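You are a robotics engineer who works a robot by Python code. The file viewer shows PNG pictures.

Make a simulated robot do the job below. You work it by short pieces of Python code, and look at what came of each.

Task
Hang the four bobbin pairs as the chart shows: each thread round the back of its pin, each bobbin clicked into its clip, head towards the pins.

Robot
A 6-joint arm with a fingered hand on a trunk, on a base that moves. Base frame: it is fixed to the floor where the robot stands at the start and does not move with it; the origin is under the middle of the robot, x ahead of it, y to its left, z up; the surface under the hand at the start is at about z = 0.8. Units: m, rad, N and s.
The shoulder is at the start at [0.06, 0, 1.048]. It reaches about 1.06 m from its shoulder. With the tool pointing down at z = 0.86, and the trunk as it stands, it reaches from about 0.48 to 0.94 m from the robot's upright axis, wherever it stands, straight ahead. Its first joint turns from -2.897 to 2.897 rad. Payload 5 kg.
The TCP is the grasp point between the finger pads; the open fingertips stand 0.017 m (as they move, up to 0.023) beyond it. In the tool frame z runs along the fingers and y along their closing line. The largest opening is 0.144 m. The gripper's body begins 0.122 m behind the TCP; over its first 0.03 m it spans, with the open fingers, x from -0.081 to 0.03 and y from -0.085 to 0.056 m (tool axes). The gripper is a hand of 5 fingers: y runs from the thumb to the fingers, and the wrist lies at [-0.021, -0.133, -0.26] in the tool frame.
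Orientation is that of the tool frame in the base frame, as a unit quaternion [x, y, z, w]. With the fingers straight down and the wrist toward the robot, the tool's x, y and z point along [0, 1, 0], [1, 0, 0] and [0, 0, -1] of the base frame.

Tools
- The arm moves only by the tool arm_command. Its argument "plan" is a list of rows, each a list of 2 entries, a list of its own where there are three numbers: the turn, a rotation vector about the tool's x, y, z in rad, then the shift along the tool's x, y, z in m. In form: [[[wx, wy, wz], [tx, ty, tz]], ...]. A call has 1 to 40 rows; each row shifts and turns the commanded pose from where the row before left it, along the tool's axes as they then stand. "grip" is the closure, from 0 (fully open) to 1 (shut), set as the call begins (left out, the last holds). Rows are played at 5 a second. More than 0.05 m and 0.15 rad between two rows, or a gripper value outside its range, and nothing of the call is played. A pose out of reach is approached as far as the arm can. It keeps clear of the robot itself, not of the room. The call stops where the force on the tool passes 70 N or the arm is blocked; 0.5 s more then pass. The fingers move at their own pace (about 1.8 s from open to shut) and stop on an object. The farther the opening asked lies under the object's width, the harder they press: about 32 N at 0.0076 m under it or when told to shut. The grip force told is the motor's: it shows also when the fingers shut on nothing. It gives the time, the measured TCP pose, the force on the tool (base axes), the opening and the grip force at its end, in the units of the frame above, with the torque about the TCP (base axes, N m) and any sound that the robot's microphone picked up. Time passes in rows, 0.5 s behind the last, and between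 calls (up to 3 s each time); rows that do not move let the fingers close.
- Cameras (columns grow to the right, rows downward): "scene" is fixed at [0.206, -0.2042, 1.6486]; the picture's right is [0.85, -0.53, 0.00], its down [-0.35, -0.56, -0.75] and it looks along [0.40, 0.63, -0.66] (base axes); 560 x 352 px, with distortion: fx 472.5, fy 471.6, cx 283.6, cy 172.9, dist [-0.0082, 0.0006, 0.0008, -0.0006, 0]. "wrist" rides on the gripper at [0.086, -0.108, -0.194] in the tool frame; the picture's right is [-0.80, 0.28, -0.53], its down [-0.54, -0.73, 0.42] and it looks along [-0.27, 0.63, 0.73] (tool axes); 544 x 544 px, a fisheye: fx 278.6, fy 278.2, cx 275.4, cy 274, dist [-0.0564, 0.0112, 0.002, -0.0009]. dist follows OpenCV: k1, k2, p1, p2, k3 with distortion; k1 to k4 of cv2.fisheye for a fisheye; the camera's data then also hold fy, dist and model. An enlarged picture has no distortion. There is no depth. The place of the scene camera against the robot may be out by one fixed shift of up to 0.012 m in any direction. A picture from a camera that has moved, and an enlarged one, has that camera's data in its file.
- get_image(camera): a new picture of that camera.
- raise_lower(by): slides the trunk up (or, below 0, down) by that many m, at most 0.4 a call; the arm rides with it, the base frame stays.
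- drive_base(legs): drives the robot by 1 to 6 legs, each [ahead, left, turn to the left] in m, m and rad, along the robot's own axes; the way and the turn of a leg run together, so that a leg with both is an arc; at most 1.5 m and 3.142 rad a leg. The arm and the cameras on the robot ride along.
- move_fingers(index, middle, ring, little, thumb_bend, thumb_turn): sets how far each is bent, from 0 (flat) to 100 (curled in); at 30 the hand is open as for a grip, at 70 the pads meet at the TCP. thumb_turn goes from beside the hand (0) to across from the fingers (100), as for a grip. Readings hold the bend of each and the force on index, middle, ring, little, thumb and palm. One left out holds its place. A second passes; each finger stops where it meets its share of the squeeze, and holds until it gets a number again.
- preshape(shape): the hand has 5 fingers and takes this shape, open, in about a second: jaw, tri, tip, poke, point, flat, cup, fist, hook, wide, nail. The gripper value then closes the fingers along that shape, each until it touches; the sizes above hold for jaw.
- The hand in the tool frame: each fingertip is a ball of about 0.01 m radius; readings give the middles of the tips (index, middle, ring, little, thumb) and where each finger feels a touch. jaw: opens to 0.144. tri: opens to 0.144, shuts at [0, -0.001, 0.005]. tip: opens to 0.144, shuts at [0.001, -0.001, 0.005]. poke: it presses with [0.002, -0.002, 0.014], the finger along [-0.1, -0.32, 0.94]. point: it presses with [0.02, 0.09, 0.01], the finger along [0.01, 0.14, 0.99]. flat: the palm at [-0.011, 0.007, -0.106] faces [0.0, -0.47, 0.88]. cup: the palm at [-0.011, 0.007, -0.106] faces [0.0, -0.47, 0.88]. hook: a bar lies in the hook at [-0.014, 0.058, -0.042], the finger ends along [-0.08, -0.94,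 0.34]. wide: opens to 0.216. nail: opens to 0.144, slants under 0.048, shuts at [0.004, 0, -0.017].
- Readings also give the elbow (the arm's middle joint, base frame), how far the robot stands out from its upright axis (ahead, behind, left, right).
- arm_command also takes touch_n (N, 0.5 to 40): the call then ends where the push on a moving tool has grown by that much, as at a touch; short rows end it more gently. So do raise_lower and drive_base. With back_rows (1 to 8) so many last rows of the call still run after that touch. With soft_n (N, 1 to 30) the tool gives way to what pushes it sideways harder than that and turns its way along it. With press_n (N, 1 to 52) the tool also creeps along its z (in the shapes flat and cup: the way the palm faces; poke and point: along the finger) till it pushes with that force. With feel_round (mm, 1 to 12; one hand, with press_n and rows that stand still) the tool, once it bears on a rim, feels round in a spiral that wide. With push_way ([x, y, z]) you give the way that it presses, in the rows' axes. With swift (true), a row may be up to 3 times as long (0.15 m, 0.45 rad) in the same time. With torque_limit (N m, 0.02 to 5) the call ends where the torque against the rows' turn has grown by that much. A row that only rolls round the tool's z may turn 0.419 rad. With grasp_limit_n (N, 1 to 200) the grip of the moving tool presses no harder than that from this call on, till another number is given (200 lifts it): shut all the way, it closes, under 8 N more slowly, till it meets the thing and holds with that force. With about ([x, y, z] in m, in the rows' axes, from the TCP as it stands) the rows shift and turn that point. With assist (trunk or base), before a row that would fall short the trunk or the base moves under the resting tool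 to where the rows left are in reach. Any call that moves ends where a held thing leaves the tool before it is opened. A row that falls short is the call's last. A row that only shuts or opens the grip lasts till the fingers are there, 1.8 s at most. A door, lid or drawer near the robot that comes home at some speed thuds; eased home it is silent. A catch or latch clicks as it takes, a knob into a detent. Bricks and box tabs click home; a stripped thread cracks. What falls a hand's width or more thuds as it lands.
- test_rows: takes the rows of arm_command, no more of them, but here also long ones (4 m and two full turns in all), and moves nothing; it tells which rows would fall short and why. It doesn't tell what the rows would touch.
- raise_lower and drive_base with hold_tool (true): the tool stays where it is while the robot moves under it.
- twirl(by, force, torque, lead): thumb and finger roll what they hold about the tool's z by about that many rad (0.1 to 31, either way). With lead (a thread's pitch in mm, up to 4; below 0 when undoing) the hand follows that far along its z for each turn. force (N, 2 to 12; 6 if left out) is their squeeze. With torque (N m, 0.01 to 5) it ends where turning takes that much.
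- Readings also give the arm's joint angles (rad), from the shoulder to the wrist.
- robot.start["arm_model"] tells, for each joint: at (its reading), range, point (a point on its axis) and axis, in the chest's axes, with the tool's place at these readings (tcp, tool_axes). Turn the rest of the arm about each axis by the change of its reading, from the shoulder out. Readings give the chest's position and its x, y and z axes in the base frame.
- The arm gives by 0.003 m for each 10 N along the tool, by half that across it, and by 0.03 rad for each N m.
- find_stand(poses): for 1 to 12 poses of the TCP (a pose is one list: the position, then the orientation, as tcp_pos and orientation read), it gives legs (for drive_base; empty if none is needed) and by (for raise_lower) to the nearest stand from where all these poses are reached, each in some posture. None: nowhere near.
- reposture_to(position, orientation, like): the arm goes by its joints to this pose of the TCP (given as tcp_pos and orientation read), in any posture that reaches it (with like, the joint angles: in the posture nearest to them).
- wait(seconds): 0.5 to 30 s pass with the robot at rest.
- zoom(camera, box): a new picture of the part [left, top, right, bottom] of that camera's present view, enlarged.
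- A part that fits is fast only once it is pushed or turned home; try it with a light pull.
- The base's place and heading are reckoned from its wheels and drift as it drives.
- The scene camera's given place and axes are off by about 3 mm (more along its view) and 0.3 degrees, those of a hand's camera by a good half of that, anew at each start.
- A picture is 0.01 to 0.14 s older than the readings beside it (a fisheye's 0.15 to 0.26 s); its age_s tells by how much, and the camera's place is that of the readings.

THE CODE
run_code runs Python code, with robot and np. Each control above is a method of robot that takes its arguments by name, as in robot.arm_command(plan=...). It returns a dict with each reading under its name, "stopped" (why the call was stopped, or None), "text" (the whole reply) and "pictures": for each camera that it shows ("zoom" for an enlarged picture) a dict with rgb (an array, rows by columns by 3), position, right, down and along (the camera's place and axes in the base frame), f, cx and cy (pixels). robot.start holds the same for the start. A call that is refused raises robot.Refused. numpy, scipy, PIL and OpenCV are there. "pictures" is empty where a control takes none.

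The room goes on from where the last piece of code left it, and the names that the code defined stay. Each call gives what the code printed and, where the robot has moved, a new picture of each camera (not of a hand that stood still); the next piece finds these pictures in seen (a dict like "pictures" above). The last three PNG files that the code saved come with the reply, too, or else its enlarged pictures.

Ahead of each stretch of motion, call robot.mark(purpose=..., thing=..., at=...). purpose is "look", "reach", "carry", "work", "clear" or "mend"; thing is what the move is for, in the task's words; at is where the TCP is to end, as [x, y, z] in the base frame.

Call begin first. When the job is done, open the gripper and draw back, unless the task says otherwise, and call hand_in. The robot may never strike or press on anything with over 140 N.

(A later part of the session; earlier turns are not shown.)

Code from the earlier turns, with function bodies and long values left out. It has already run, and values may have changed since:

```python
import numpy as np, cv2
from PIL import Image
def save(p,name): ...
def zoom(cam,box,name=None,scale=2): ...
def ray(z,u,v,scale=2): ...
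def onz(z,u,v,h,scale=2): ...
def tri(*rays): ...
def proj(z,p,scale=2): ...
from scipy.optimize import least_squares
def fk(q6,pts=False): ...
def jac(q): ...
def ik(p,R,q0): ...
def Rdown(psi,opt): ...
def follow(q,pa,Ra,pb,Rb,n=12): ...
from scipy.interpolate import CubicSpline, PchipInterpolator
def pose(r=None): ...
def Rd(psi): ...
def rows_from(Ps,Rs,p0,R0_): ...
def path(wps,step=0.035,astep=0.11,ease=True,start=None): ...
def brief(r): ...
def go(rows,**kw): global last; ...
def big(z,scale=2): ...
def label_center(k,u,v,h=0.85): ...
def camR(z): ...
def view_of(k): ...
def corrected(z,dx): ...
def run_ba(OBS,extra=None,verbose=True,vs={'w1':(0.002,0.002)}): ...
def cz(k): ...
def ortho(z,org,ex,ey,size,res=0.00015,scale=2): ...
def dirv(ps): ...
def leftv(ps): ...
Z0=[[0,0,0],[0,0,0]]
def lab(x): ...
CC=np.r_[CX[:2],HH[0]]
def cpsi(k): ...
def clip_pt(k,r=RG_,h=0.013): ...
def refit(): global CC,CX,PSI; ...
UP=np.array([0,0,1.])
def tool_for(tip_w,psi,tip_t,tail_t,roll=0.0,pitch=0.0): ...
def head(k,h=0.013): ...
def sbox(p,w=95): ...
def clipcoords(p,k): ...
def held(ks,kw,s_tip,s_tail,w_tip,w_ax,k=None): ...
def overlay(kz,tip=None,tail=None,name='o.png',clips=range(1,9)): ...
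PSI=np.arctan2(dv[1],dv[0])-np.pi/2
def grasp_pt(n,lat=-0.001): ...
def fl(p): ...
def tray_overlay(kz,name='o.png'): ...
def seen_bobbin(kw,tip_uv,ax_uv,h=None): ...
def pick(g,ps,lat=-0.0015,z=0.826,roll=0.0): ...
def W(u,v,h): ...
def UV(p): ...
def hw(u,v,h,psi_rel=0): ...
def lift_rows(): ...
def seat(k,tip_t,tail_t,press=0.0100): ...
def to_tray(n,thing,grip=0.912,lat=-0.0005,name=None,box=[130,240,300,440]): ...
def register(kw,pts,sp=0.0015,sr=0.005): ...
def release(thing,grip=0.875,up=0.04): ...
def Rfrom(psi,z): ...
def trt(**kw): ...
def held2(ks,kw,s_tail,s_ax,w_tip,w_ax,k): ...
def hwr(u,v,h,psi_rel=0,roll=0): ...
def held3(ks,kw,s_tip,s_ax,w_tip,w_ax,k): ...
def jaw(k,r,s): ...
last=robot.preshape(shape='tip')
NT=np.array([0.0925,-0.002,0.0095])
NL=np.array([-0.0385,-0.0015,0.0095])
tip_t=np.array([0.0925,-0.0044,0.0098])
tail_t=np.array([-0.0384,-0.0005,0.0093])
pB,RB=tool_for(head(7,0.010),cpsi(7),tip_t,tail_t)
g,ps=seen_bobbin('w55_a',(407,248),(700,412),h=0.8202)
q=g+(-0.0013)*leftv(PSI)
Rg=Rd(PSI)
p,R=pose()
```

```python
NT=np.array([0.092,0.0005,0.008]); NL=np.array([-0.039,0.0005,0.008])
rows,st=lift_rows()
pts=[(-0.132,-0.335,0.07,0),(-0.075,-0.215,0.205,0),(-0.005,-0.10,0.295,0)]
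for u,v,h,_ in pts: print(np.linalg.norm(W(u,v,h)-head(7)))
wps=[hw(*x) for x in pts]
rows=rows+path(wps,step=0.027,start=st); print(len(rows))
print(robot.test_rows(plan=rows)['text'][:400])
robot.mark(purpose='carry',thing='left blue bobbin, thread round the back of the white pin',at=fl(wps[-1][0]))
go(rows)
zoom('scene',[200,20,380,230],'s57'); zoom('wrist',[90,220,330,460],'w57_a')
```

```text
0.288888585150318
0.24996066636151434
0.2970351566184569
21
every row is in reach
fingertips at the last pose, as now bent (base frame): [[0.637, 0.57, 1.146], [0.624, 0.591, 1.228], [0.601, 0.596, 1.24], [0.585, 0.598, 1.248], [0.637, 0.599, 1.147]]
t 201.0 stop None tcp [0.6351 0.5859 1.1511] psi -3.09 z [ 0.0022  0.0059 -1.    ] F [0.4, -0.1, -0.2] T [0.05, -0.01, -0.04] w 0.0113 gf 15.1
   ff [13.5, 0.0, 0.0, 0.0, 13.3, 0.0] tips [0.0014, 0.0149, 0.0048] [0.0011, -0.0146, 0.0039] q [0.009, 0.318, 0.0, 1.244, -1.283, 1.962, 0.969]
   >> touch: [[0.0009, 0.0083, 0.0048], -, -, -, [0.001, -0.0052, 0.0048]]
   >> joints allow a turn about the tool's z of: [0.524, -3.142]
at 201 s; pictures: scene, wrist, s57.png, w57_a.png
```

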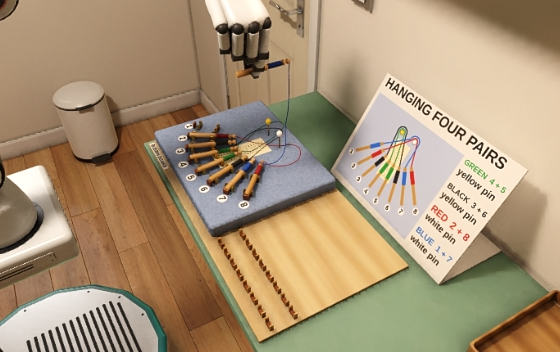

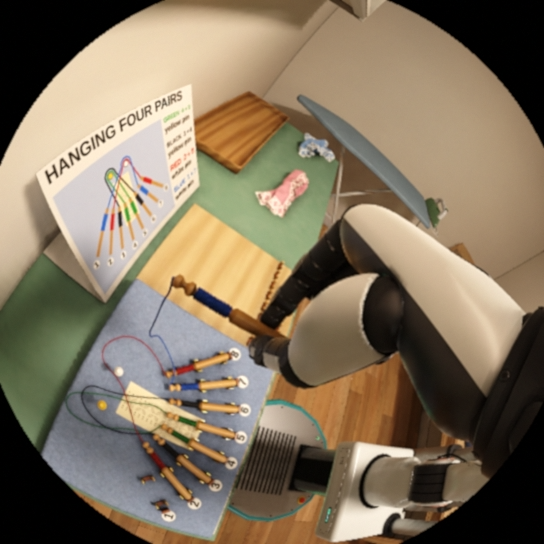

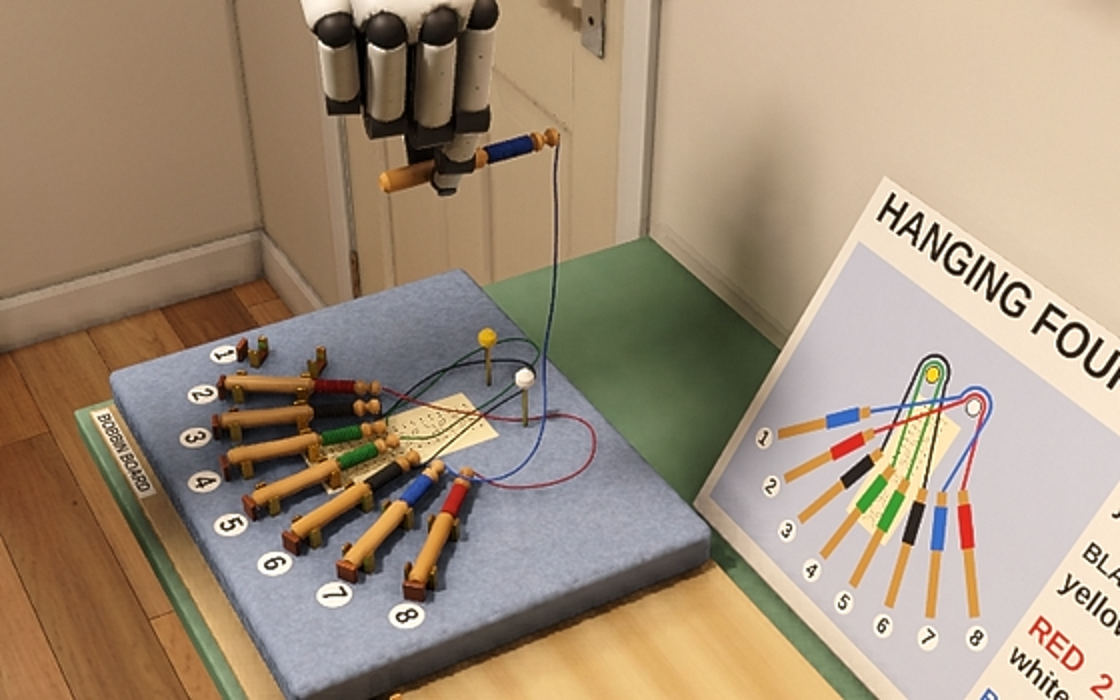

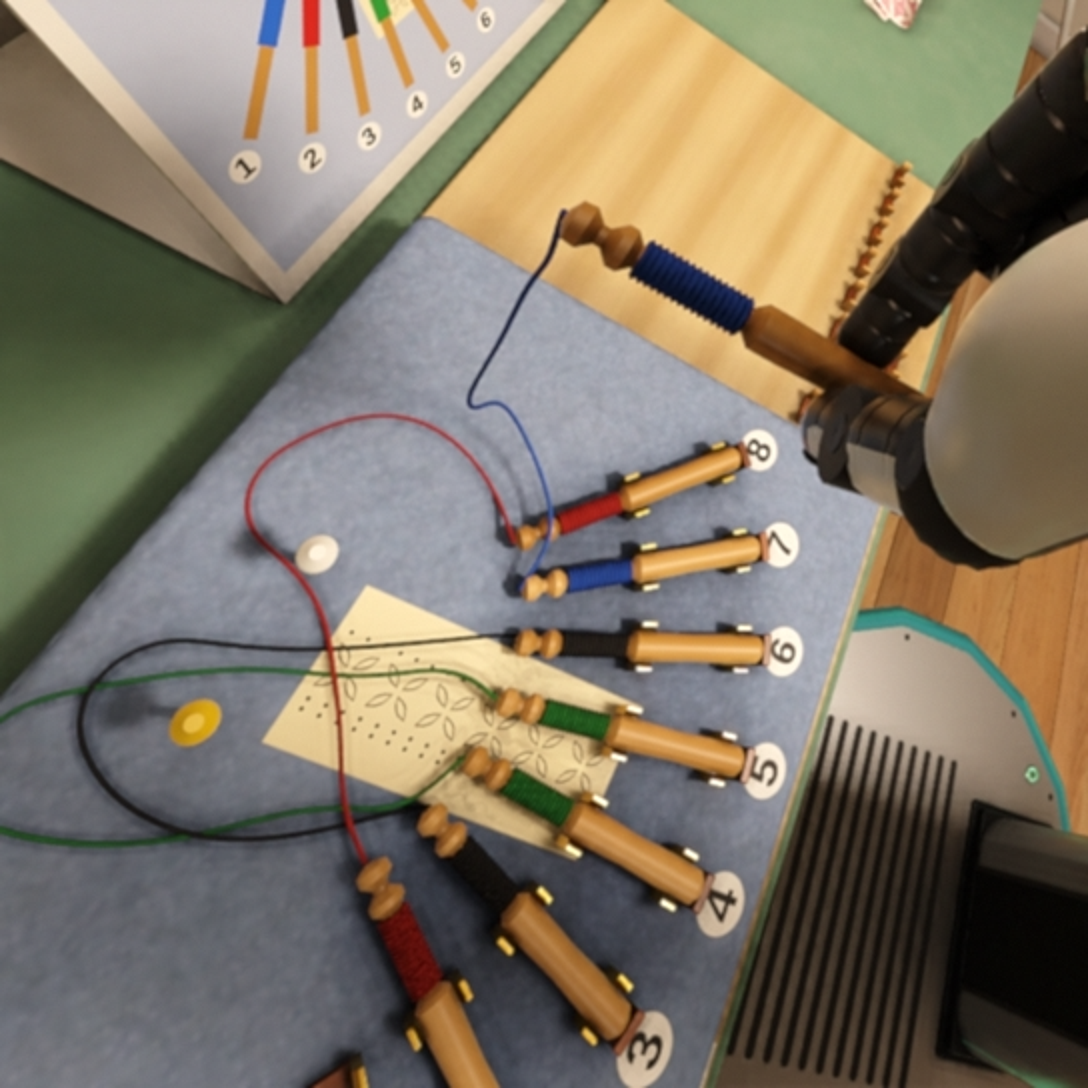

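```python
zs,zw=cz('s57'),cz('w57_a')
S=np.array([(559,135),(556,170),(556,220),(555,270),(550,320),(546,370),(544,410),(540,440),(530,460),(515,472),(500,478),(482,480),(462,477),(452,471),(443,462)],float)
Wp=np.array([(564,212),(555,245),(535,277),(510,322),(488,362),(472,395),(471,404),(480,406),(497,403),(510,412),(525,440),(540,470),(550,505),(549,535),(540,560),(524,580)],float)
def dens(P,n=400):
    s=np.r_[0,np.cumsum(np.linalg.norm(np.diff(P,axis=0),axis=1))]; t=np.linspace(0,s[-1],n); return PchipInterpolator(s,P,axis=0)(t)
Sd,Wd=dens(S),dens(Wp)
from scipy.spatial import cKDTree
t0=tri(ray(zs,*S[0]),ray(zw,*Wp[0]))[0]; print('head',UV(t0))
init=np.array([head(7),W(-0.085,-0.085,0.02),W(-0.06,-0.105,0.02),W(-0.03,-0.11,0.04),W(-0.012,-0.105,0.09),W(-0.007,-0.1,0.16),W(-0.005,-0.1,0.23),t0])
from scipy.interpolate import CubicSpline
def curve(x):
    P=np.vstack([head(7),x.reshape(-1,3),t0]); s=np.r_[0,np.cumsum(np.linalg.norm(np.diff(init,axis=0),axis=1))]
    return CubicSpline(s,P,axis=0)(np.linspace(0,s[-1],60))
ks,kw_=cKDTree(Sd),cKDTree(Wd)
def res(x):
    C=curve(x); a=np.array([proj(zs,c) for c in C]); b=np.array([proj(zw,c) for c in C])
    return np.r_[ks.query(a)[0],kw_.query(b)[0],200*np.diff(C,2,axis=0).ravel()]
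f=least_squares(res,init[1:-1].ravel(),x_scale=0.005); C=curve(f.x)
print('rms',np.sqrt(np.mean(f.fun[:120]**2)),'L',np.linalg.norm(np.diff(C,axis=0),axis=1).sum())
print(np.array([UV(c) for c in C[::4]]))
```

```text
head [-0.009  -0.0992  0.297 ]
rms 1.3915519508033856 L 0.35622116722858727
[[-0.087  -0.0554  0.013 ]
 [-0.0845 -0.0866  0.021 ]
 [-0.0674 -0.1053  0.0245]
 [-0.0484 -0.1153  0.036 ]
 [-0.0345 -0.1176  0.0568]
 [-0.0255 -0.111   0.0775]
 [-0.02   -0.1016  0.0974]
 [-0.0164 -0.0967  0.1186]
 [-0.0142 -0.0967  0.1417]
 [-0.013  -0.0988  0.1665]
 [-0.0123 -0.1003  0.1927]
 [-0.012  -0.1007  0.2191]
 [-0.0118 -0.1004  0.2445]
 [-0.0113 -0.0998  0.2673]
 [-0.0103 -0.0993  0.2862]]
at 201 s; pictures: none, as the robot has not moved
```

```python
pts=[(0.0,-0.085,0.325,0),(0.018,-0.075,0.329,0)]
for u,v,h,_ in pts: print(np.linalg.norm(W(u-0.004,v,h+0.002)-head(7)))
wps=[hw(*x) for x in pts]
go(path(wps,step=0.014))
zoom('scene',[200,20,380,230],'s58'); zoom('wrist',[90,250,330,490],'w58_a')
```

```text
0.3261191037628802
0.33421536805220015
t 202.4 stop None tcp [0.6649 0.6098 1.1848] psi -3.09 z [-0.0022 -0.0059 -1.    ] F [0.3, -0.3, 0.4] T [-0.02, 0.06, 0.0] w 0.0113 gf 14.8
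   ff [13.3, 0.0, 0.1, 0.1, 13.3, 0.1] tips [0.0014, 0.0149, 0.0048] [0.0011, -0.0146, 0.0039] q [-0.038, 0.447, 0.0, 0.984, -1.415, 2.168, 0.808]
   >> touch: [[0.0008, 0.0081, 0.0049], -, -, -, [0.001, -0.0051, 0.0059]]
   >> joints allow a turn about the tool's z of: [0.349, -2.967]
at 203 s; pictures: scene, wrist, s58.png, w58_a.png
```

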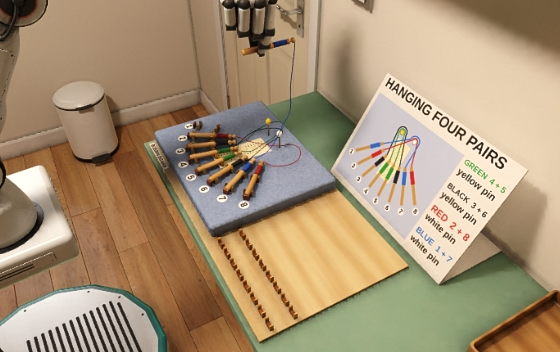

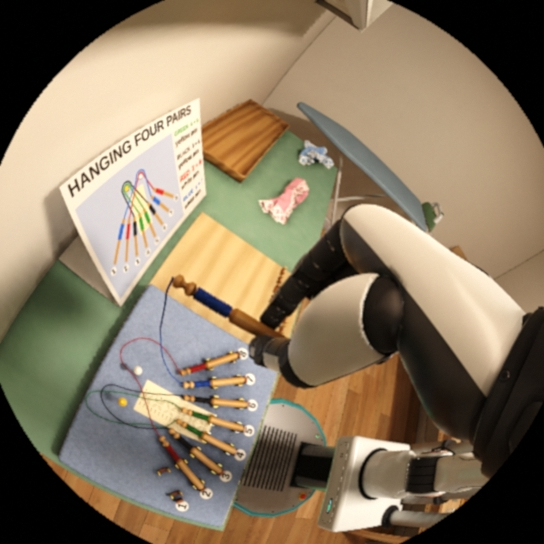

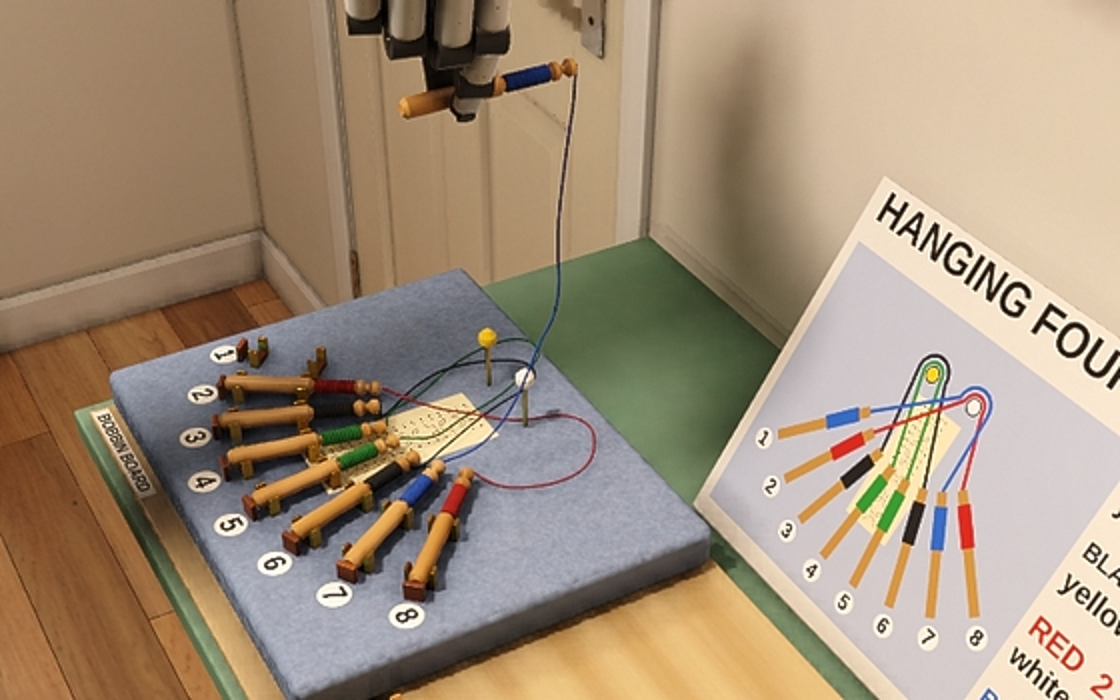

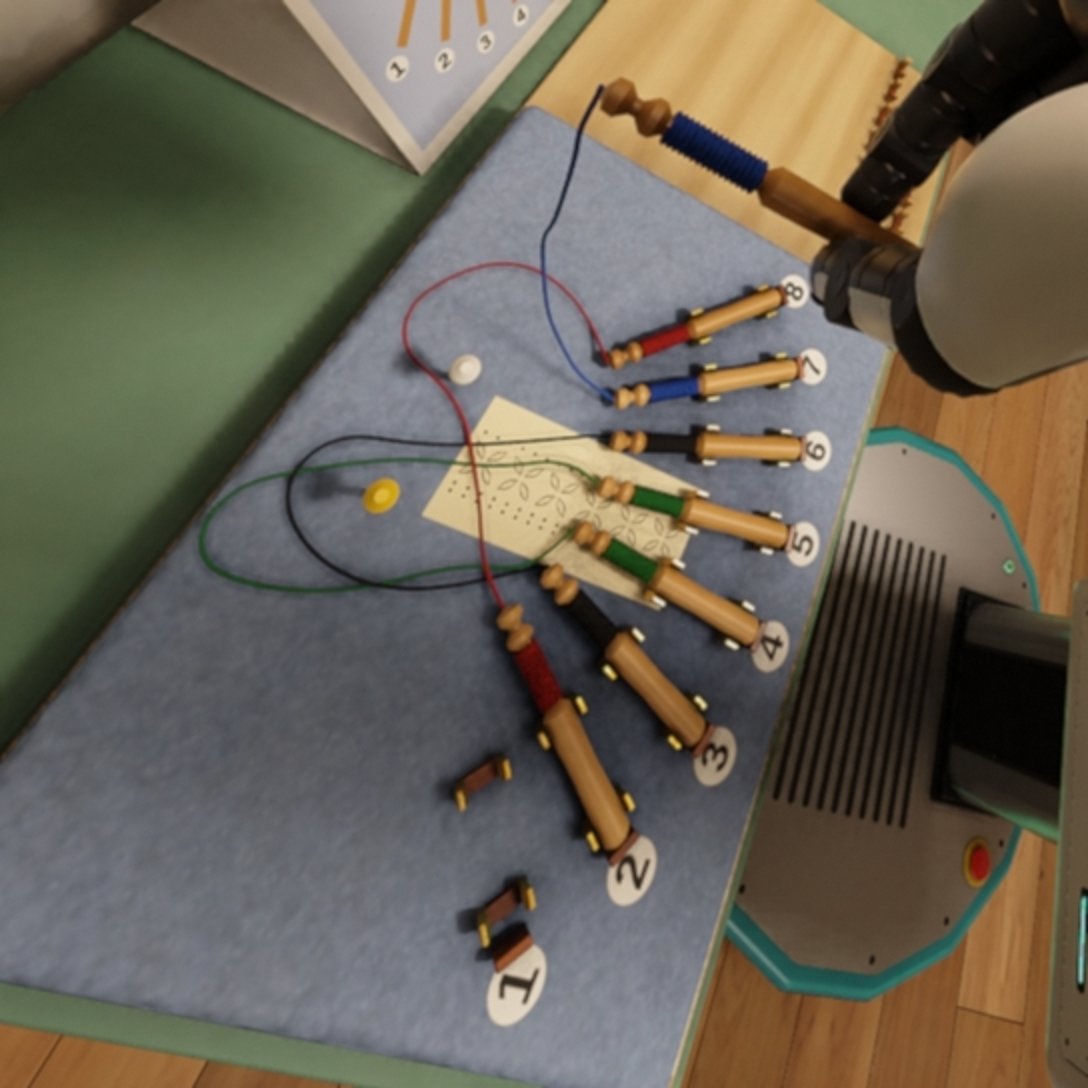

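```python
pts=[(0.028,-0.079,0.272,0),(0.047,-0.066,0.224,-3),(0.055,-0.035,0.188,-8),(0.036,-0.003,0.157,-15)]
wps=[hw(*x) for x in pts]
robot.mark(purpose='carry',thing='left blue bobbin, thread round the back of the white pin',at=fl(wps[-1][0]))
go(path(wps,step=0.02))
zoom('scene',[215,75,335,185],'s59'); zoom('wrist',[40,200,300,460],'w59_a')
```

```text
t 206.7 stop None tcp [0.6932 0.7046 1.0122] psi -18.53 z [-0.0013  0.0043 -1.    ] F [-0.3, -0.6, 0.2] T [0.01, 0.0, 0.01] w 0.0113 gf 15.3
   ff [13.3, 0.1, 0.0, 0.0, 13.3, 0.1] tips [0.0014, 0.0149, 0.0048] [0.0011, -0.0146, 0.0039] q [-0.171, 0.674, 0.0, 1.056, -1.304, 2.145, 1.33]
   >> touch: [[0.0006, 0.0083, 0.005], -, -, -, [0.0017, -0.0053, 0.0042]]
   >> joints allow a turn about the tool's z of: [0.349, -3.84]
at 207 s; pictures: scene, wrist, s59.png, w59_a.png
```

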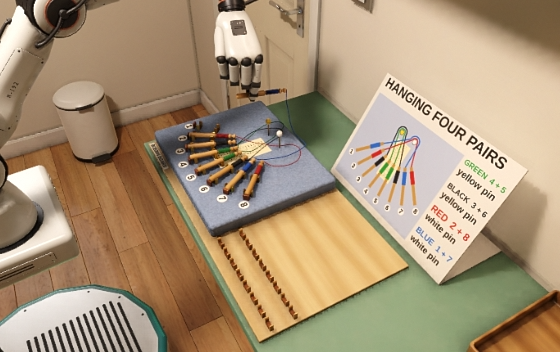

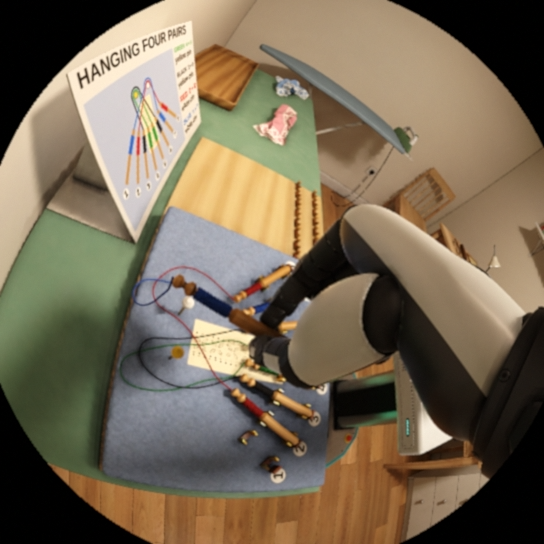

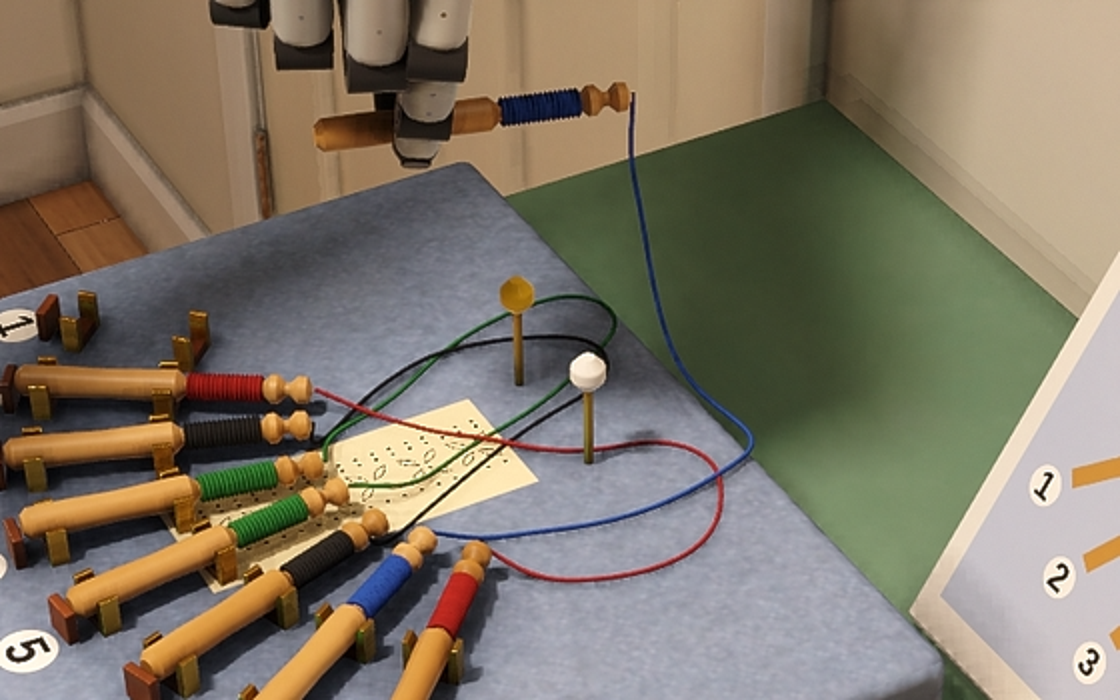

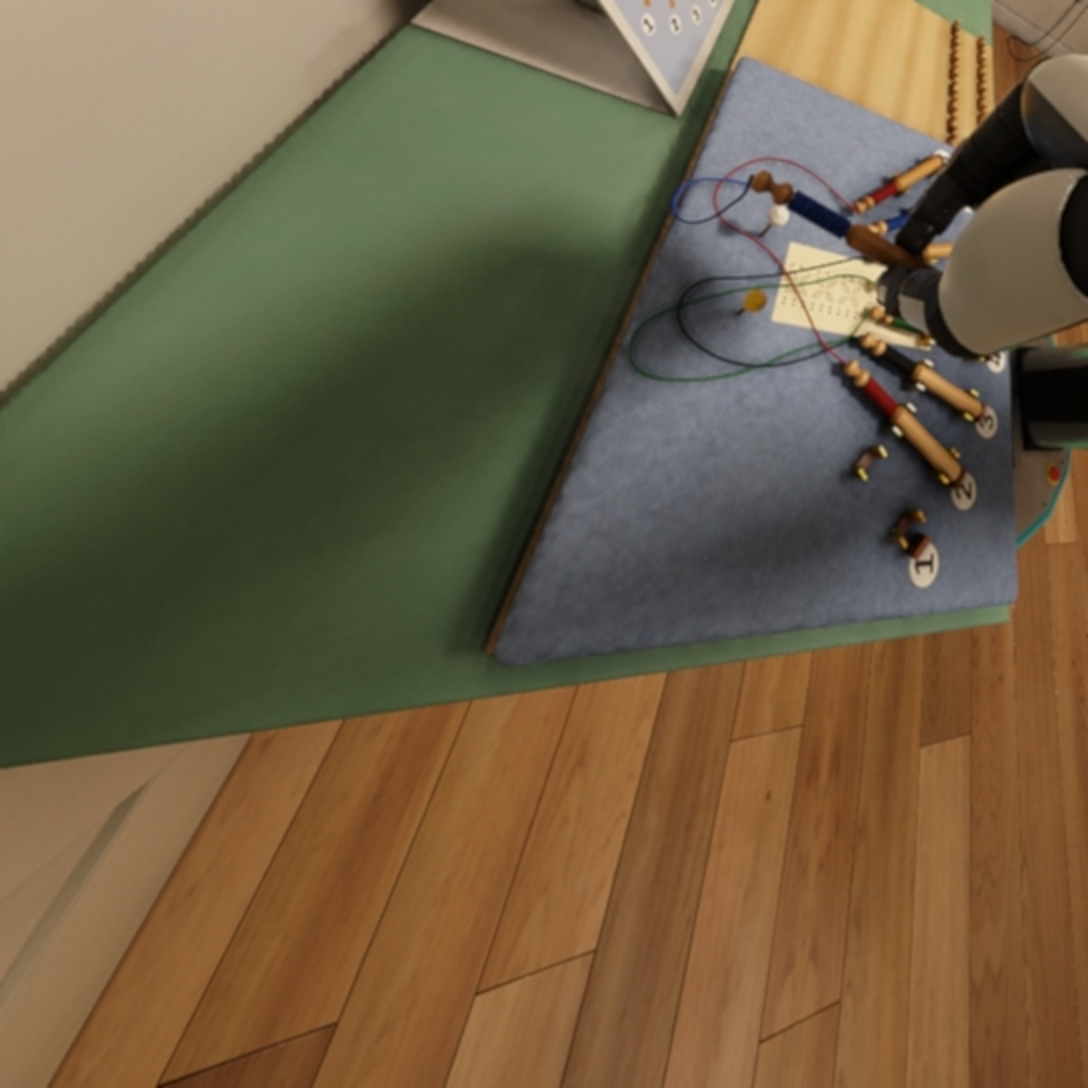

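```python
zs,zw=cz('s59'),cz('w59_a')
Wd=dens(np.array([(751,178),(745,190),(735,201),(720,212),(705,219),(690,222),(679,218),(673,207),(677,193),(688,183),(705,179),(725,179),(748,184)],float),200)
for s in [(632,95),(632,160),(642,240),(660,320),(685,378),(715,406),(745,428),(752,446),(720,473),(650,508)]:
    best=min(((tri(ray(zs,*s),ray(zw,*w))) for w in Wd),key=lambda x:x[1][0]+ (0.1 if x[0][2]<0.843 else 0))
    print(s,UV(best[0]),'%.4f'%best[1][0])
```

```text
(632, 95) [0.05   0.0195 0.1399] 0.0000
(632, 160) [ 0.0381 -0.0018  0.1238] 0.0000
(642, 240) [ 0.0354 -0.0155  0.0931] 0.0000
(660, 320) [ 0.0435 -0.0172  0.0504] 0.0000
(685, 378) [ 0.0359 -0.0518  0.0449] 0.0001
(715, 406) [ 0.0483 -0.0562  0.0284] 0.0001
(745, 428) [ 0.064  -0.0559  0.0106] 0.0000
(752, 446) [ 0.067  -0.0574  0.0006] 0.0000
(720, 473) [ 0.0433 -0.0698  0.0035] 0.0001
(650, 508) [ 0.0161 -0.0707 -0.0031] 0.0065
at 207 s; pictures: none, as the robot has not moved
```

```python
pts=[(0.031,0.021,0.130,-22),(0.004,0.022,0.104,-29),(-0.030,0.029,0.074,-37),(-0.062,0.062,0.047,-44)]
pH,RH=tool_for(head(1,0.035),cpsi(1),NT,NL)
wps=[hw(*x) for x in pts]+[(pH,RH)]
rows=path(wps,step=0.02); print(len(rows),robot.test_rows(plan=rows)['text'][:60])
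robot.mark(purpose='carry',thing='left blue bobbin between the pins to clip 1',at=fl(pH))
go(rows)
zoom('scene',[215,85,335,185],'s60b'); zoom('wrist',[150,240,310,400],'w60_a'); zoom('scene',sbox(CC-0.165*dirv(cpsi(1))+0.025*UP),'s60')
p,R=pose(); overlay('w60_a',p+R@NT,p+R@NL,'o.png'); Image.open('s60b.png').save('s60b.png')
```

```text
12 every row is in reach
fingertips at the last pose, as now be
t 210.0 stop None tcp [0.6165 0.8264 0.887 ] psi -48.67 z [ 0.0081 -0.0015 -1.    ] F [0.6, -0.3, -0.3] T [-0.01, 0.0, -0.01] w 0.0113 gf 14.8
   ff [13.3, 0.1, 0.0, 0.0, 13.3, 0.0] tips [0.0014, 0.0149, 0.0048] [0.0011, -0.0146, 0.0039] q [-0.311, 0.78, 0.0, 1.185, -1.028, 2.21, 1.986]
   >> touch: [[0.0008, 0.0086, 0.0053], -, -, -, [0.0, -0.0046, 0.0046]]
   >> joints allow a turn about the tool's z of: [1.222, -2.269]
at 210 s; pictures: scene, wrist, s60.png, o.png, s60b.png
```

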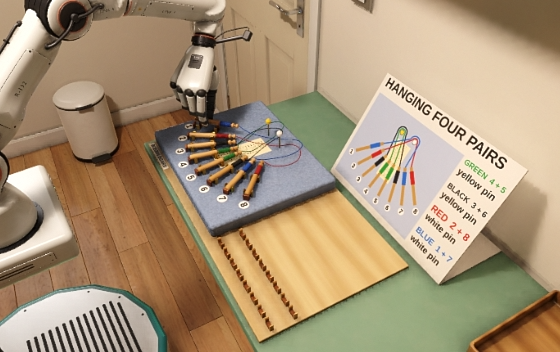

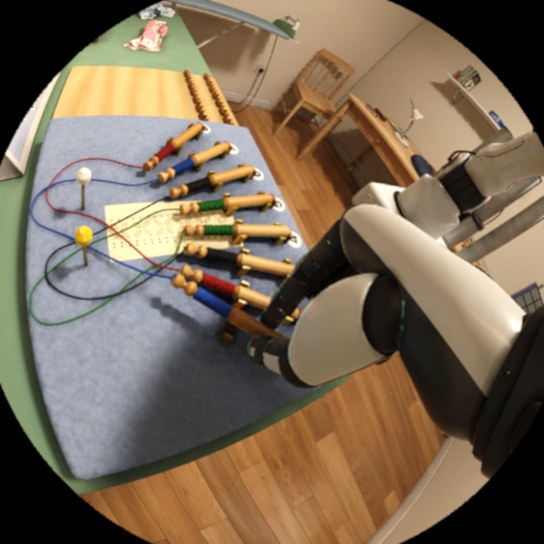

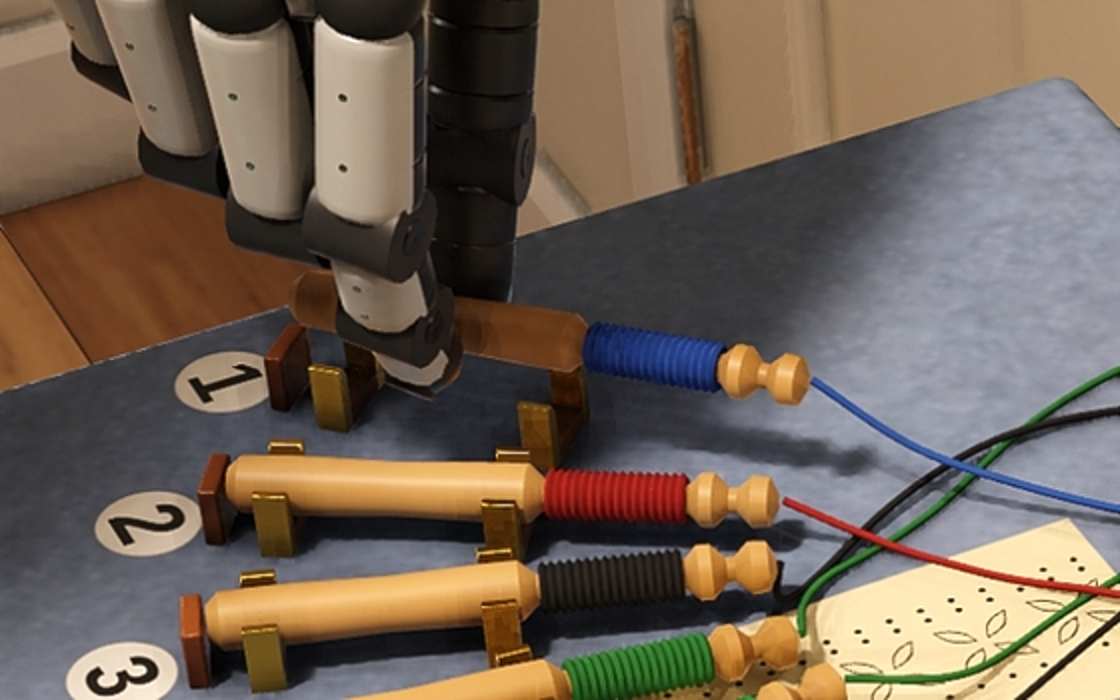

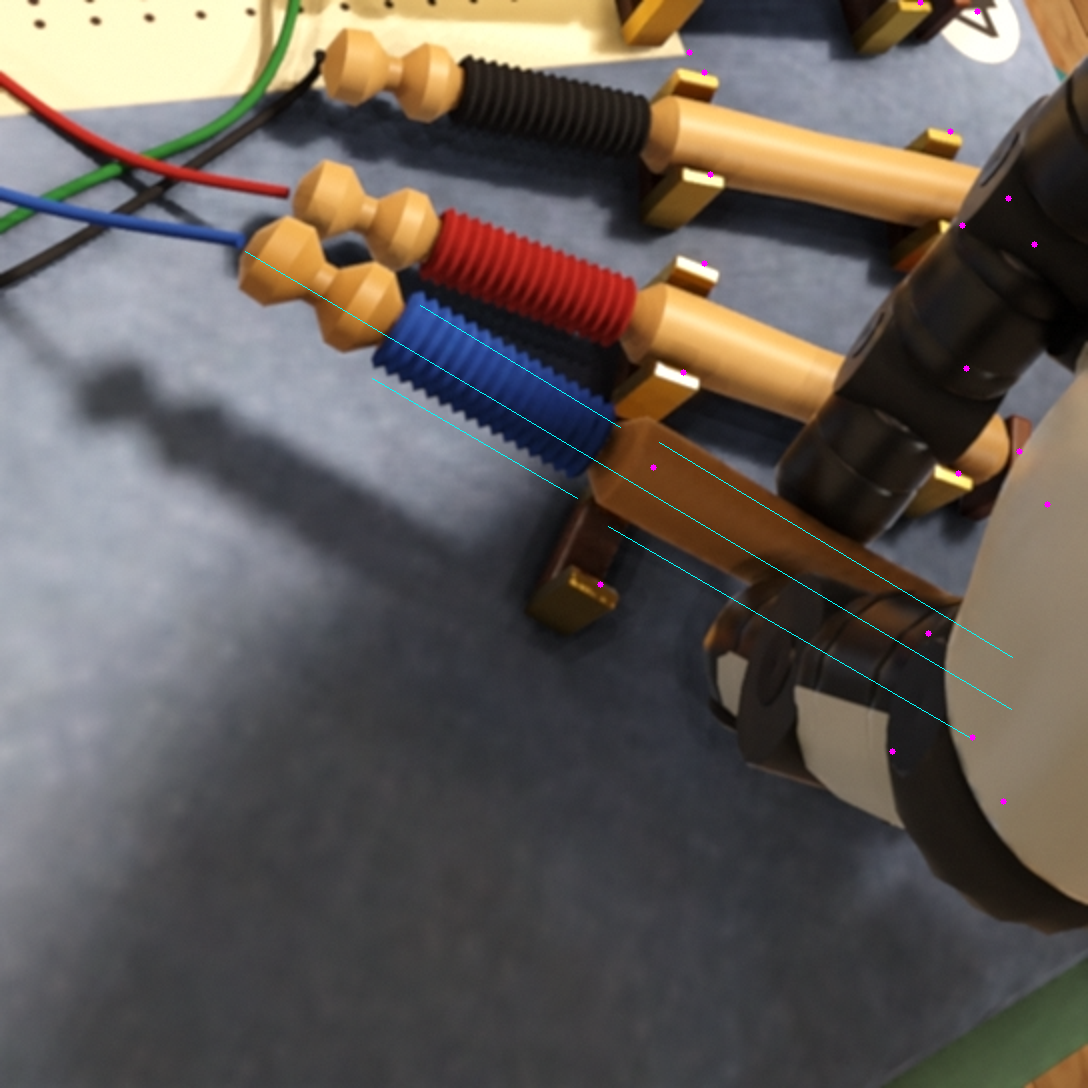

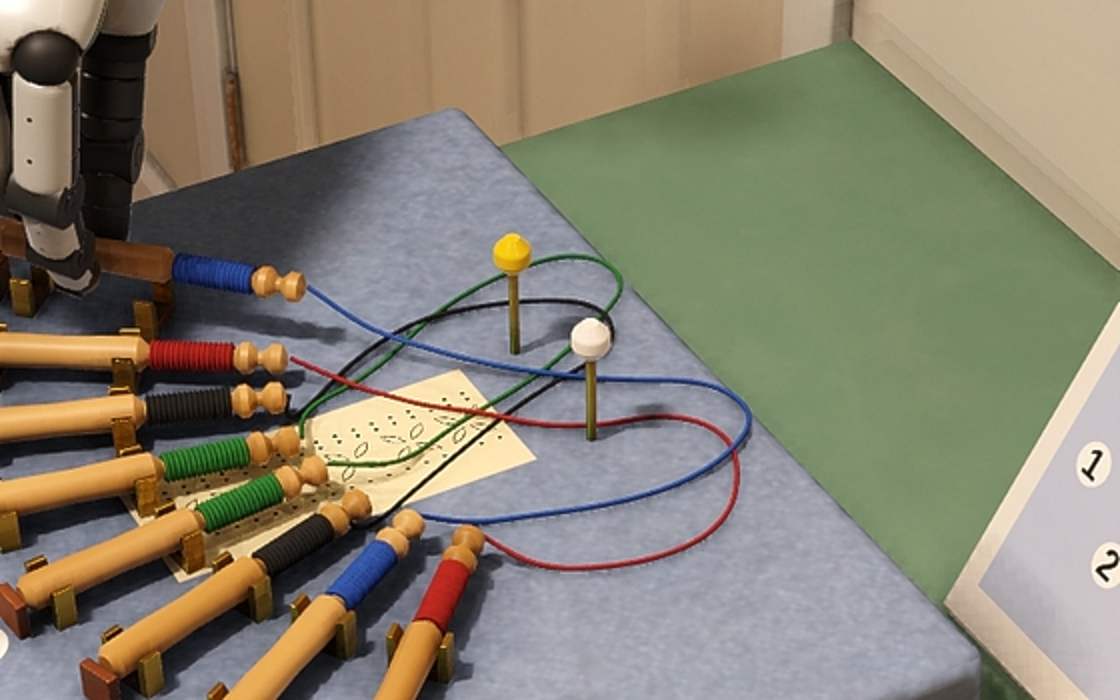

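```python
m=register('w60_a',[(jaw(1,.169,1),(593,587)),(jaw(2,.169,1),(677,376)),(jaw(2,.169,-1),(697,268)),(jaw(3,.169,1),(704,178)),(jaw(3,.169,-1),(697,76)),(jaw(3,.223,-1),(943,135)),(jaw(2,.223,1),(952,477))])
t,tl,tip_t,tail_t=held3('s60','w60_a',(813,381),(540,338),(242,241),(720,508),1)
overlay('w60_a',t,tl,'o.png');overlay('s60',t,tl,'o2.png')
```

```text
view corr [ 0.0005 -0.0003 -0.0002  0.0016  0.0021  0.0006] res [ 0.2  0.4 -0.1  0.   0.1 -0.4 -0.4 -0.   0.4  0.1  0.3 -0.  -0.3 -0.1]
err 0.0002 clip: tip [ 0.1007 -0.0013  0.0324] tail [ 0.2317 -0.0056  0.0329] tool [0.0928 0.003  0.0086] [-0.0382  0.0069  0.0073]
at 210 s; pictures: o.png, o2.png
```

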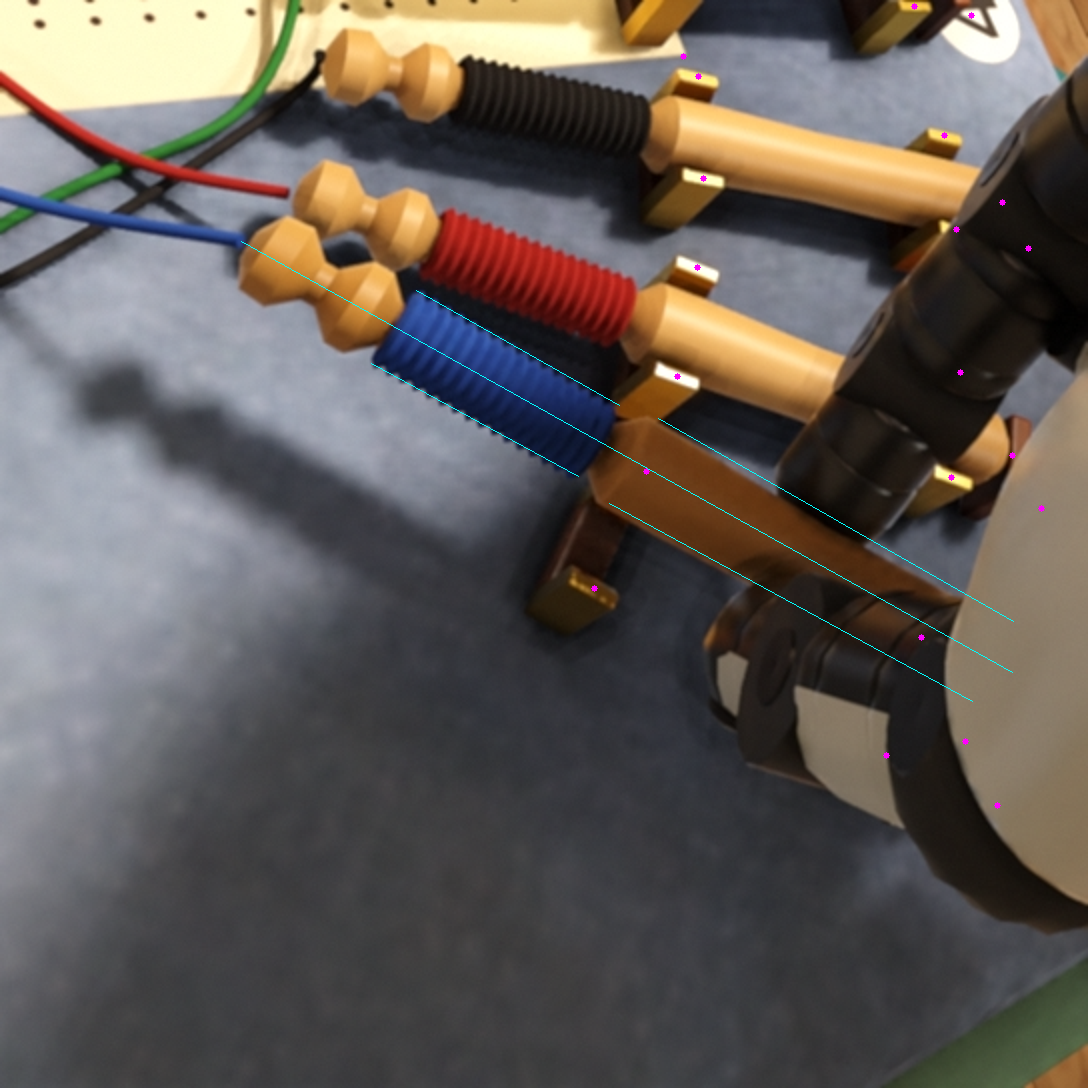

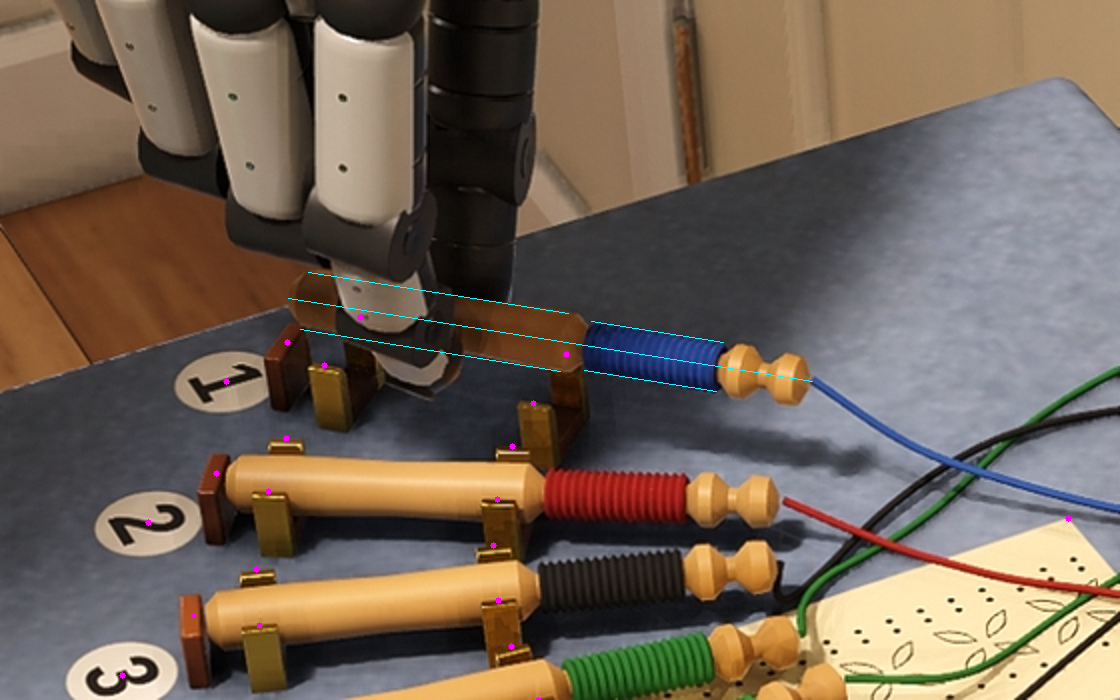

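```python
t,tl,tip_t,tail_t=held3('s60','w60_a',(813,381),(540,338),(242,241),(720,511),1)
pB,RB=tool_for(head(1,0.0095),cpsi(1),tip_t,tail_t)
robot.mark(purpose='work',thing='left blue bobbin, click into clip 1',at=fl(pB))
seat(1,tip_t,tail_t,press=0.0095)
zoom('wrist',[150,240,310,400],'w61_a'); zoom('scene',sbox(CC-0.165*dirv(cpsi(1))+0.025*UP),'s61')
overlay('w61_a',head(1),head(1)-0.131*dirv(cpsi(1)),'o.png'); overlay('s61',head(1),head(1)-0.131*dirv(cpsi(1)),'o2.png'); print(pB)
```

```text
err 0.0002 clip: tip [ 0.1007 -0.0013  0.0324] tail [ 0.2317 -0.0051  0.0325] tool [0.0928 0.003  0.0086] [-0.0382  0.0064  0.0077]
t 212.1 stop None tcp [0.617  0.8303 0.8694] psi -50.31 z [ 0.0046 -0.0044 -1.    ] F [-2.1, -3.2, 9.2] T [-0.02, 0.06, 0.06] w 0.0113 gf 14.9
   ff [17.6, 0.0, 0.1, 0.0, 13.8, 0.1] tips [0.0004, 0.0159, 0.0056] [0.0005, -0.0128, 0.0042] q [-0.314, 0.82, 0.0, 1.168, -1.0, 2.19, 2.03]
   >> touch: [[0.0003, 0.0103, 0.0052], -, -, -, [0.0004, -0.0038, 0.0036]]
   >> joints allow a turn about the tool's z of: [1.222, -2.443]
   >> heard: snap
[0.618  0.8307 0.864 ]
at 212 s; pictures: scene, wrist, s61.png, o.png, o2.png
```

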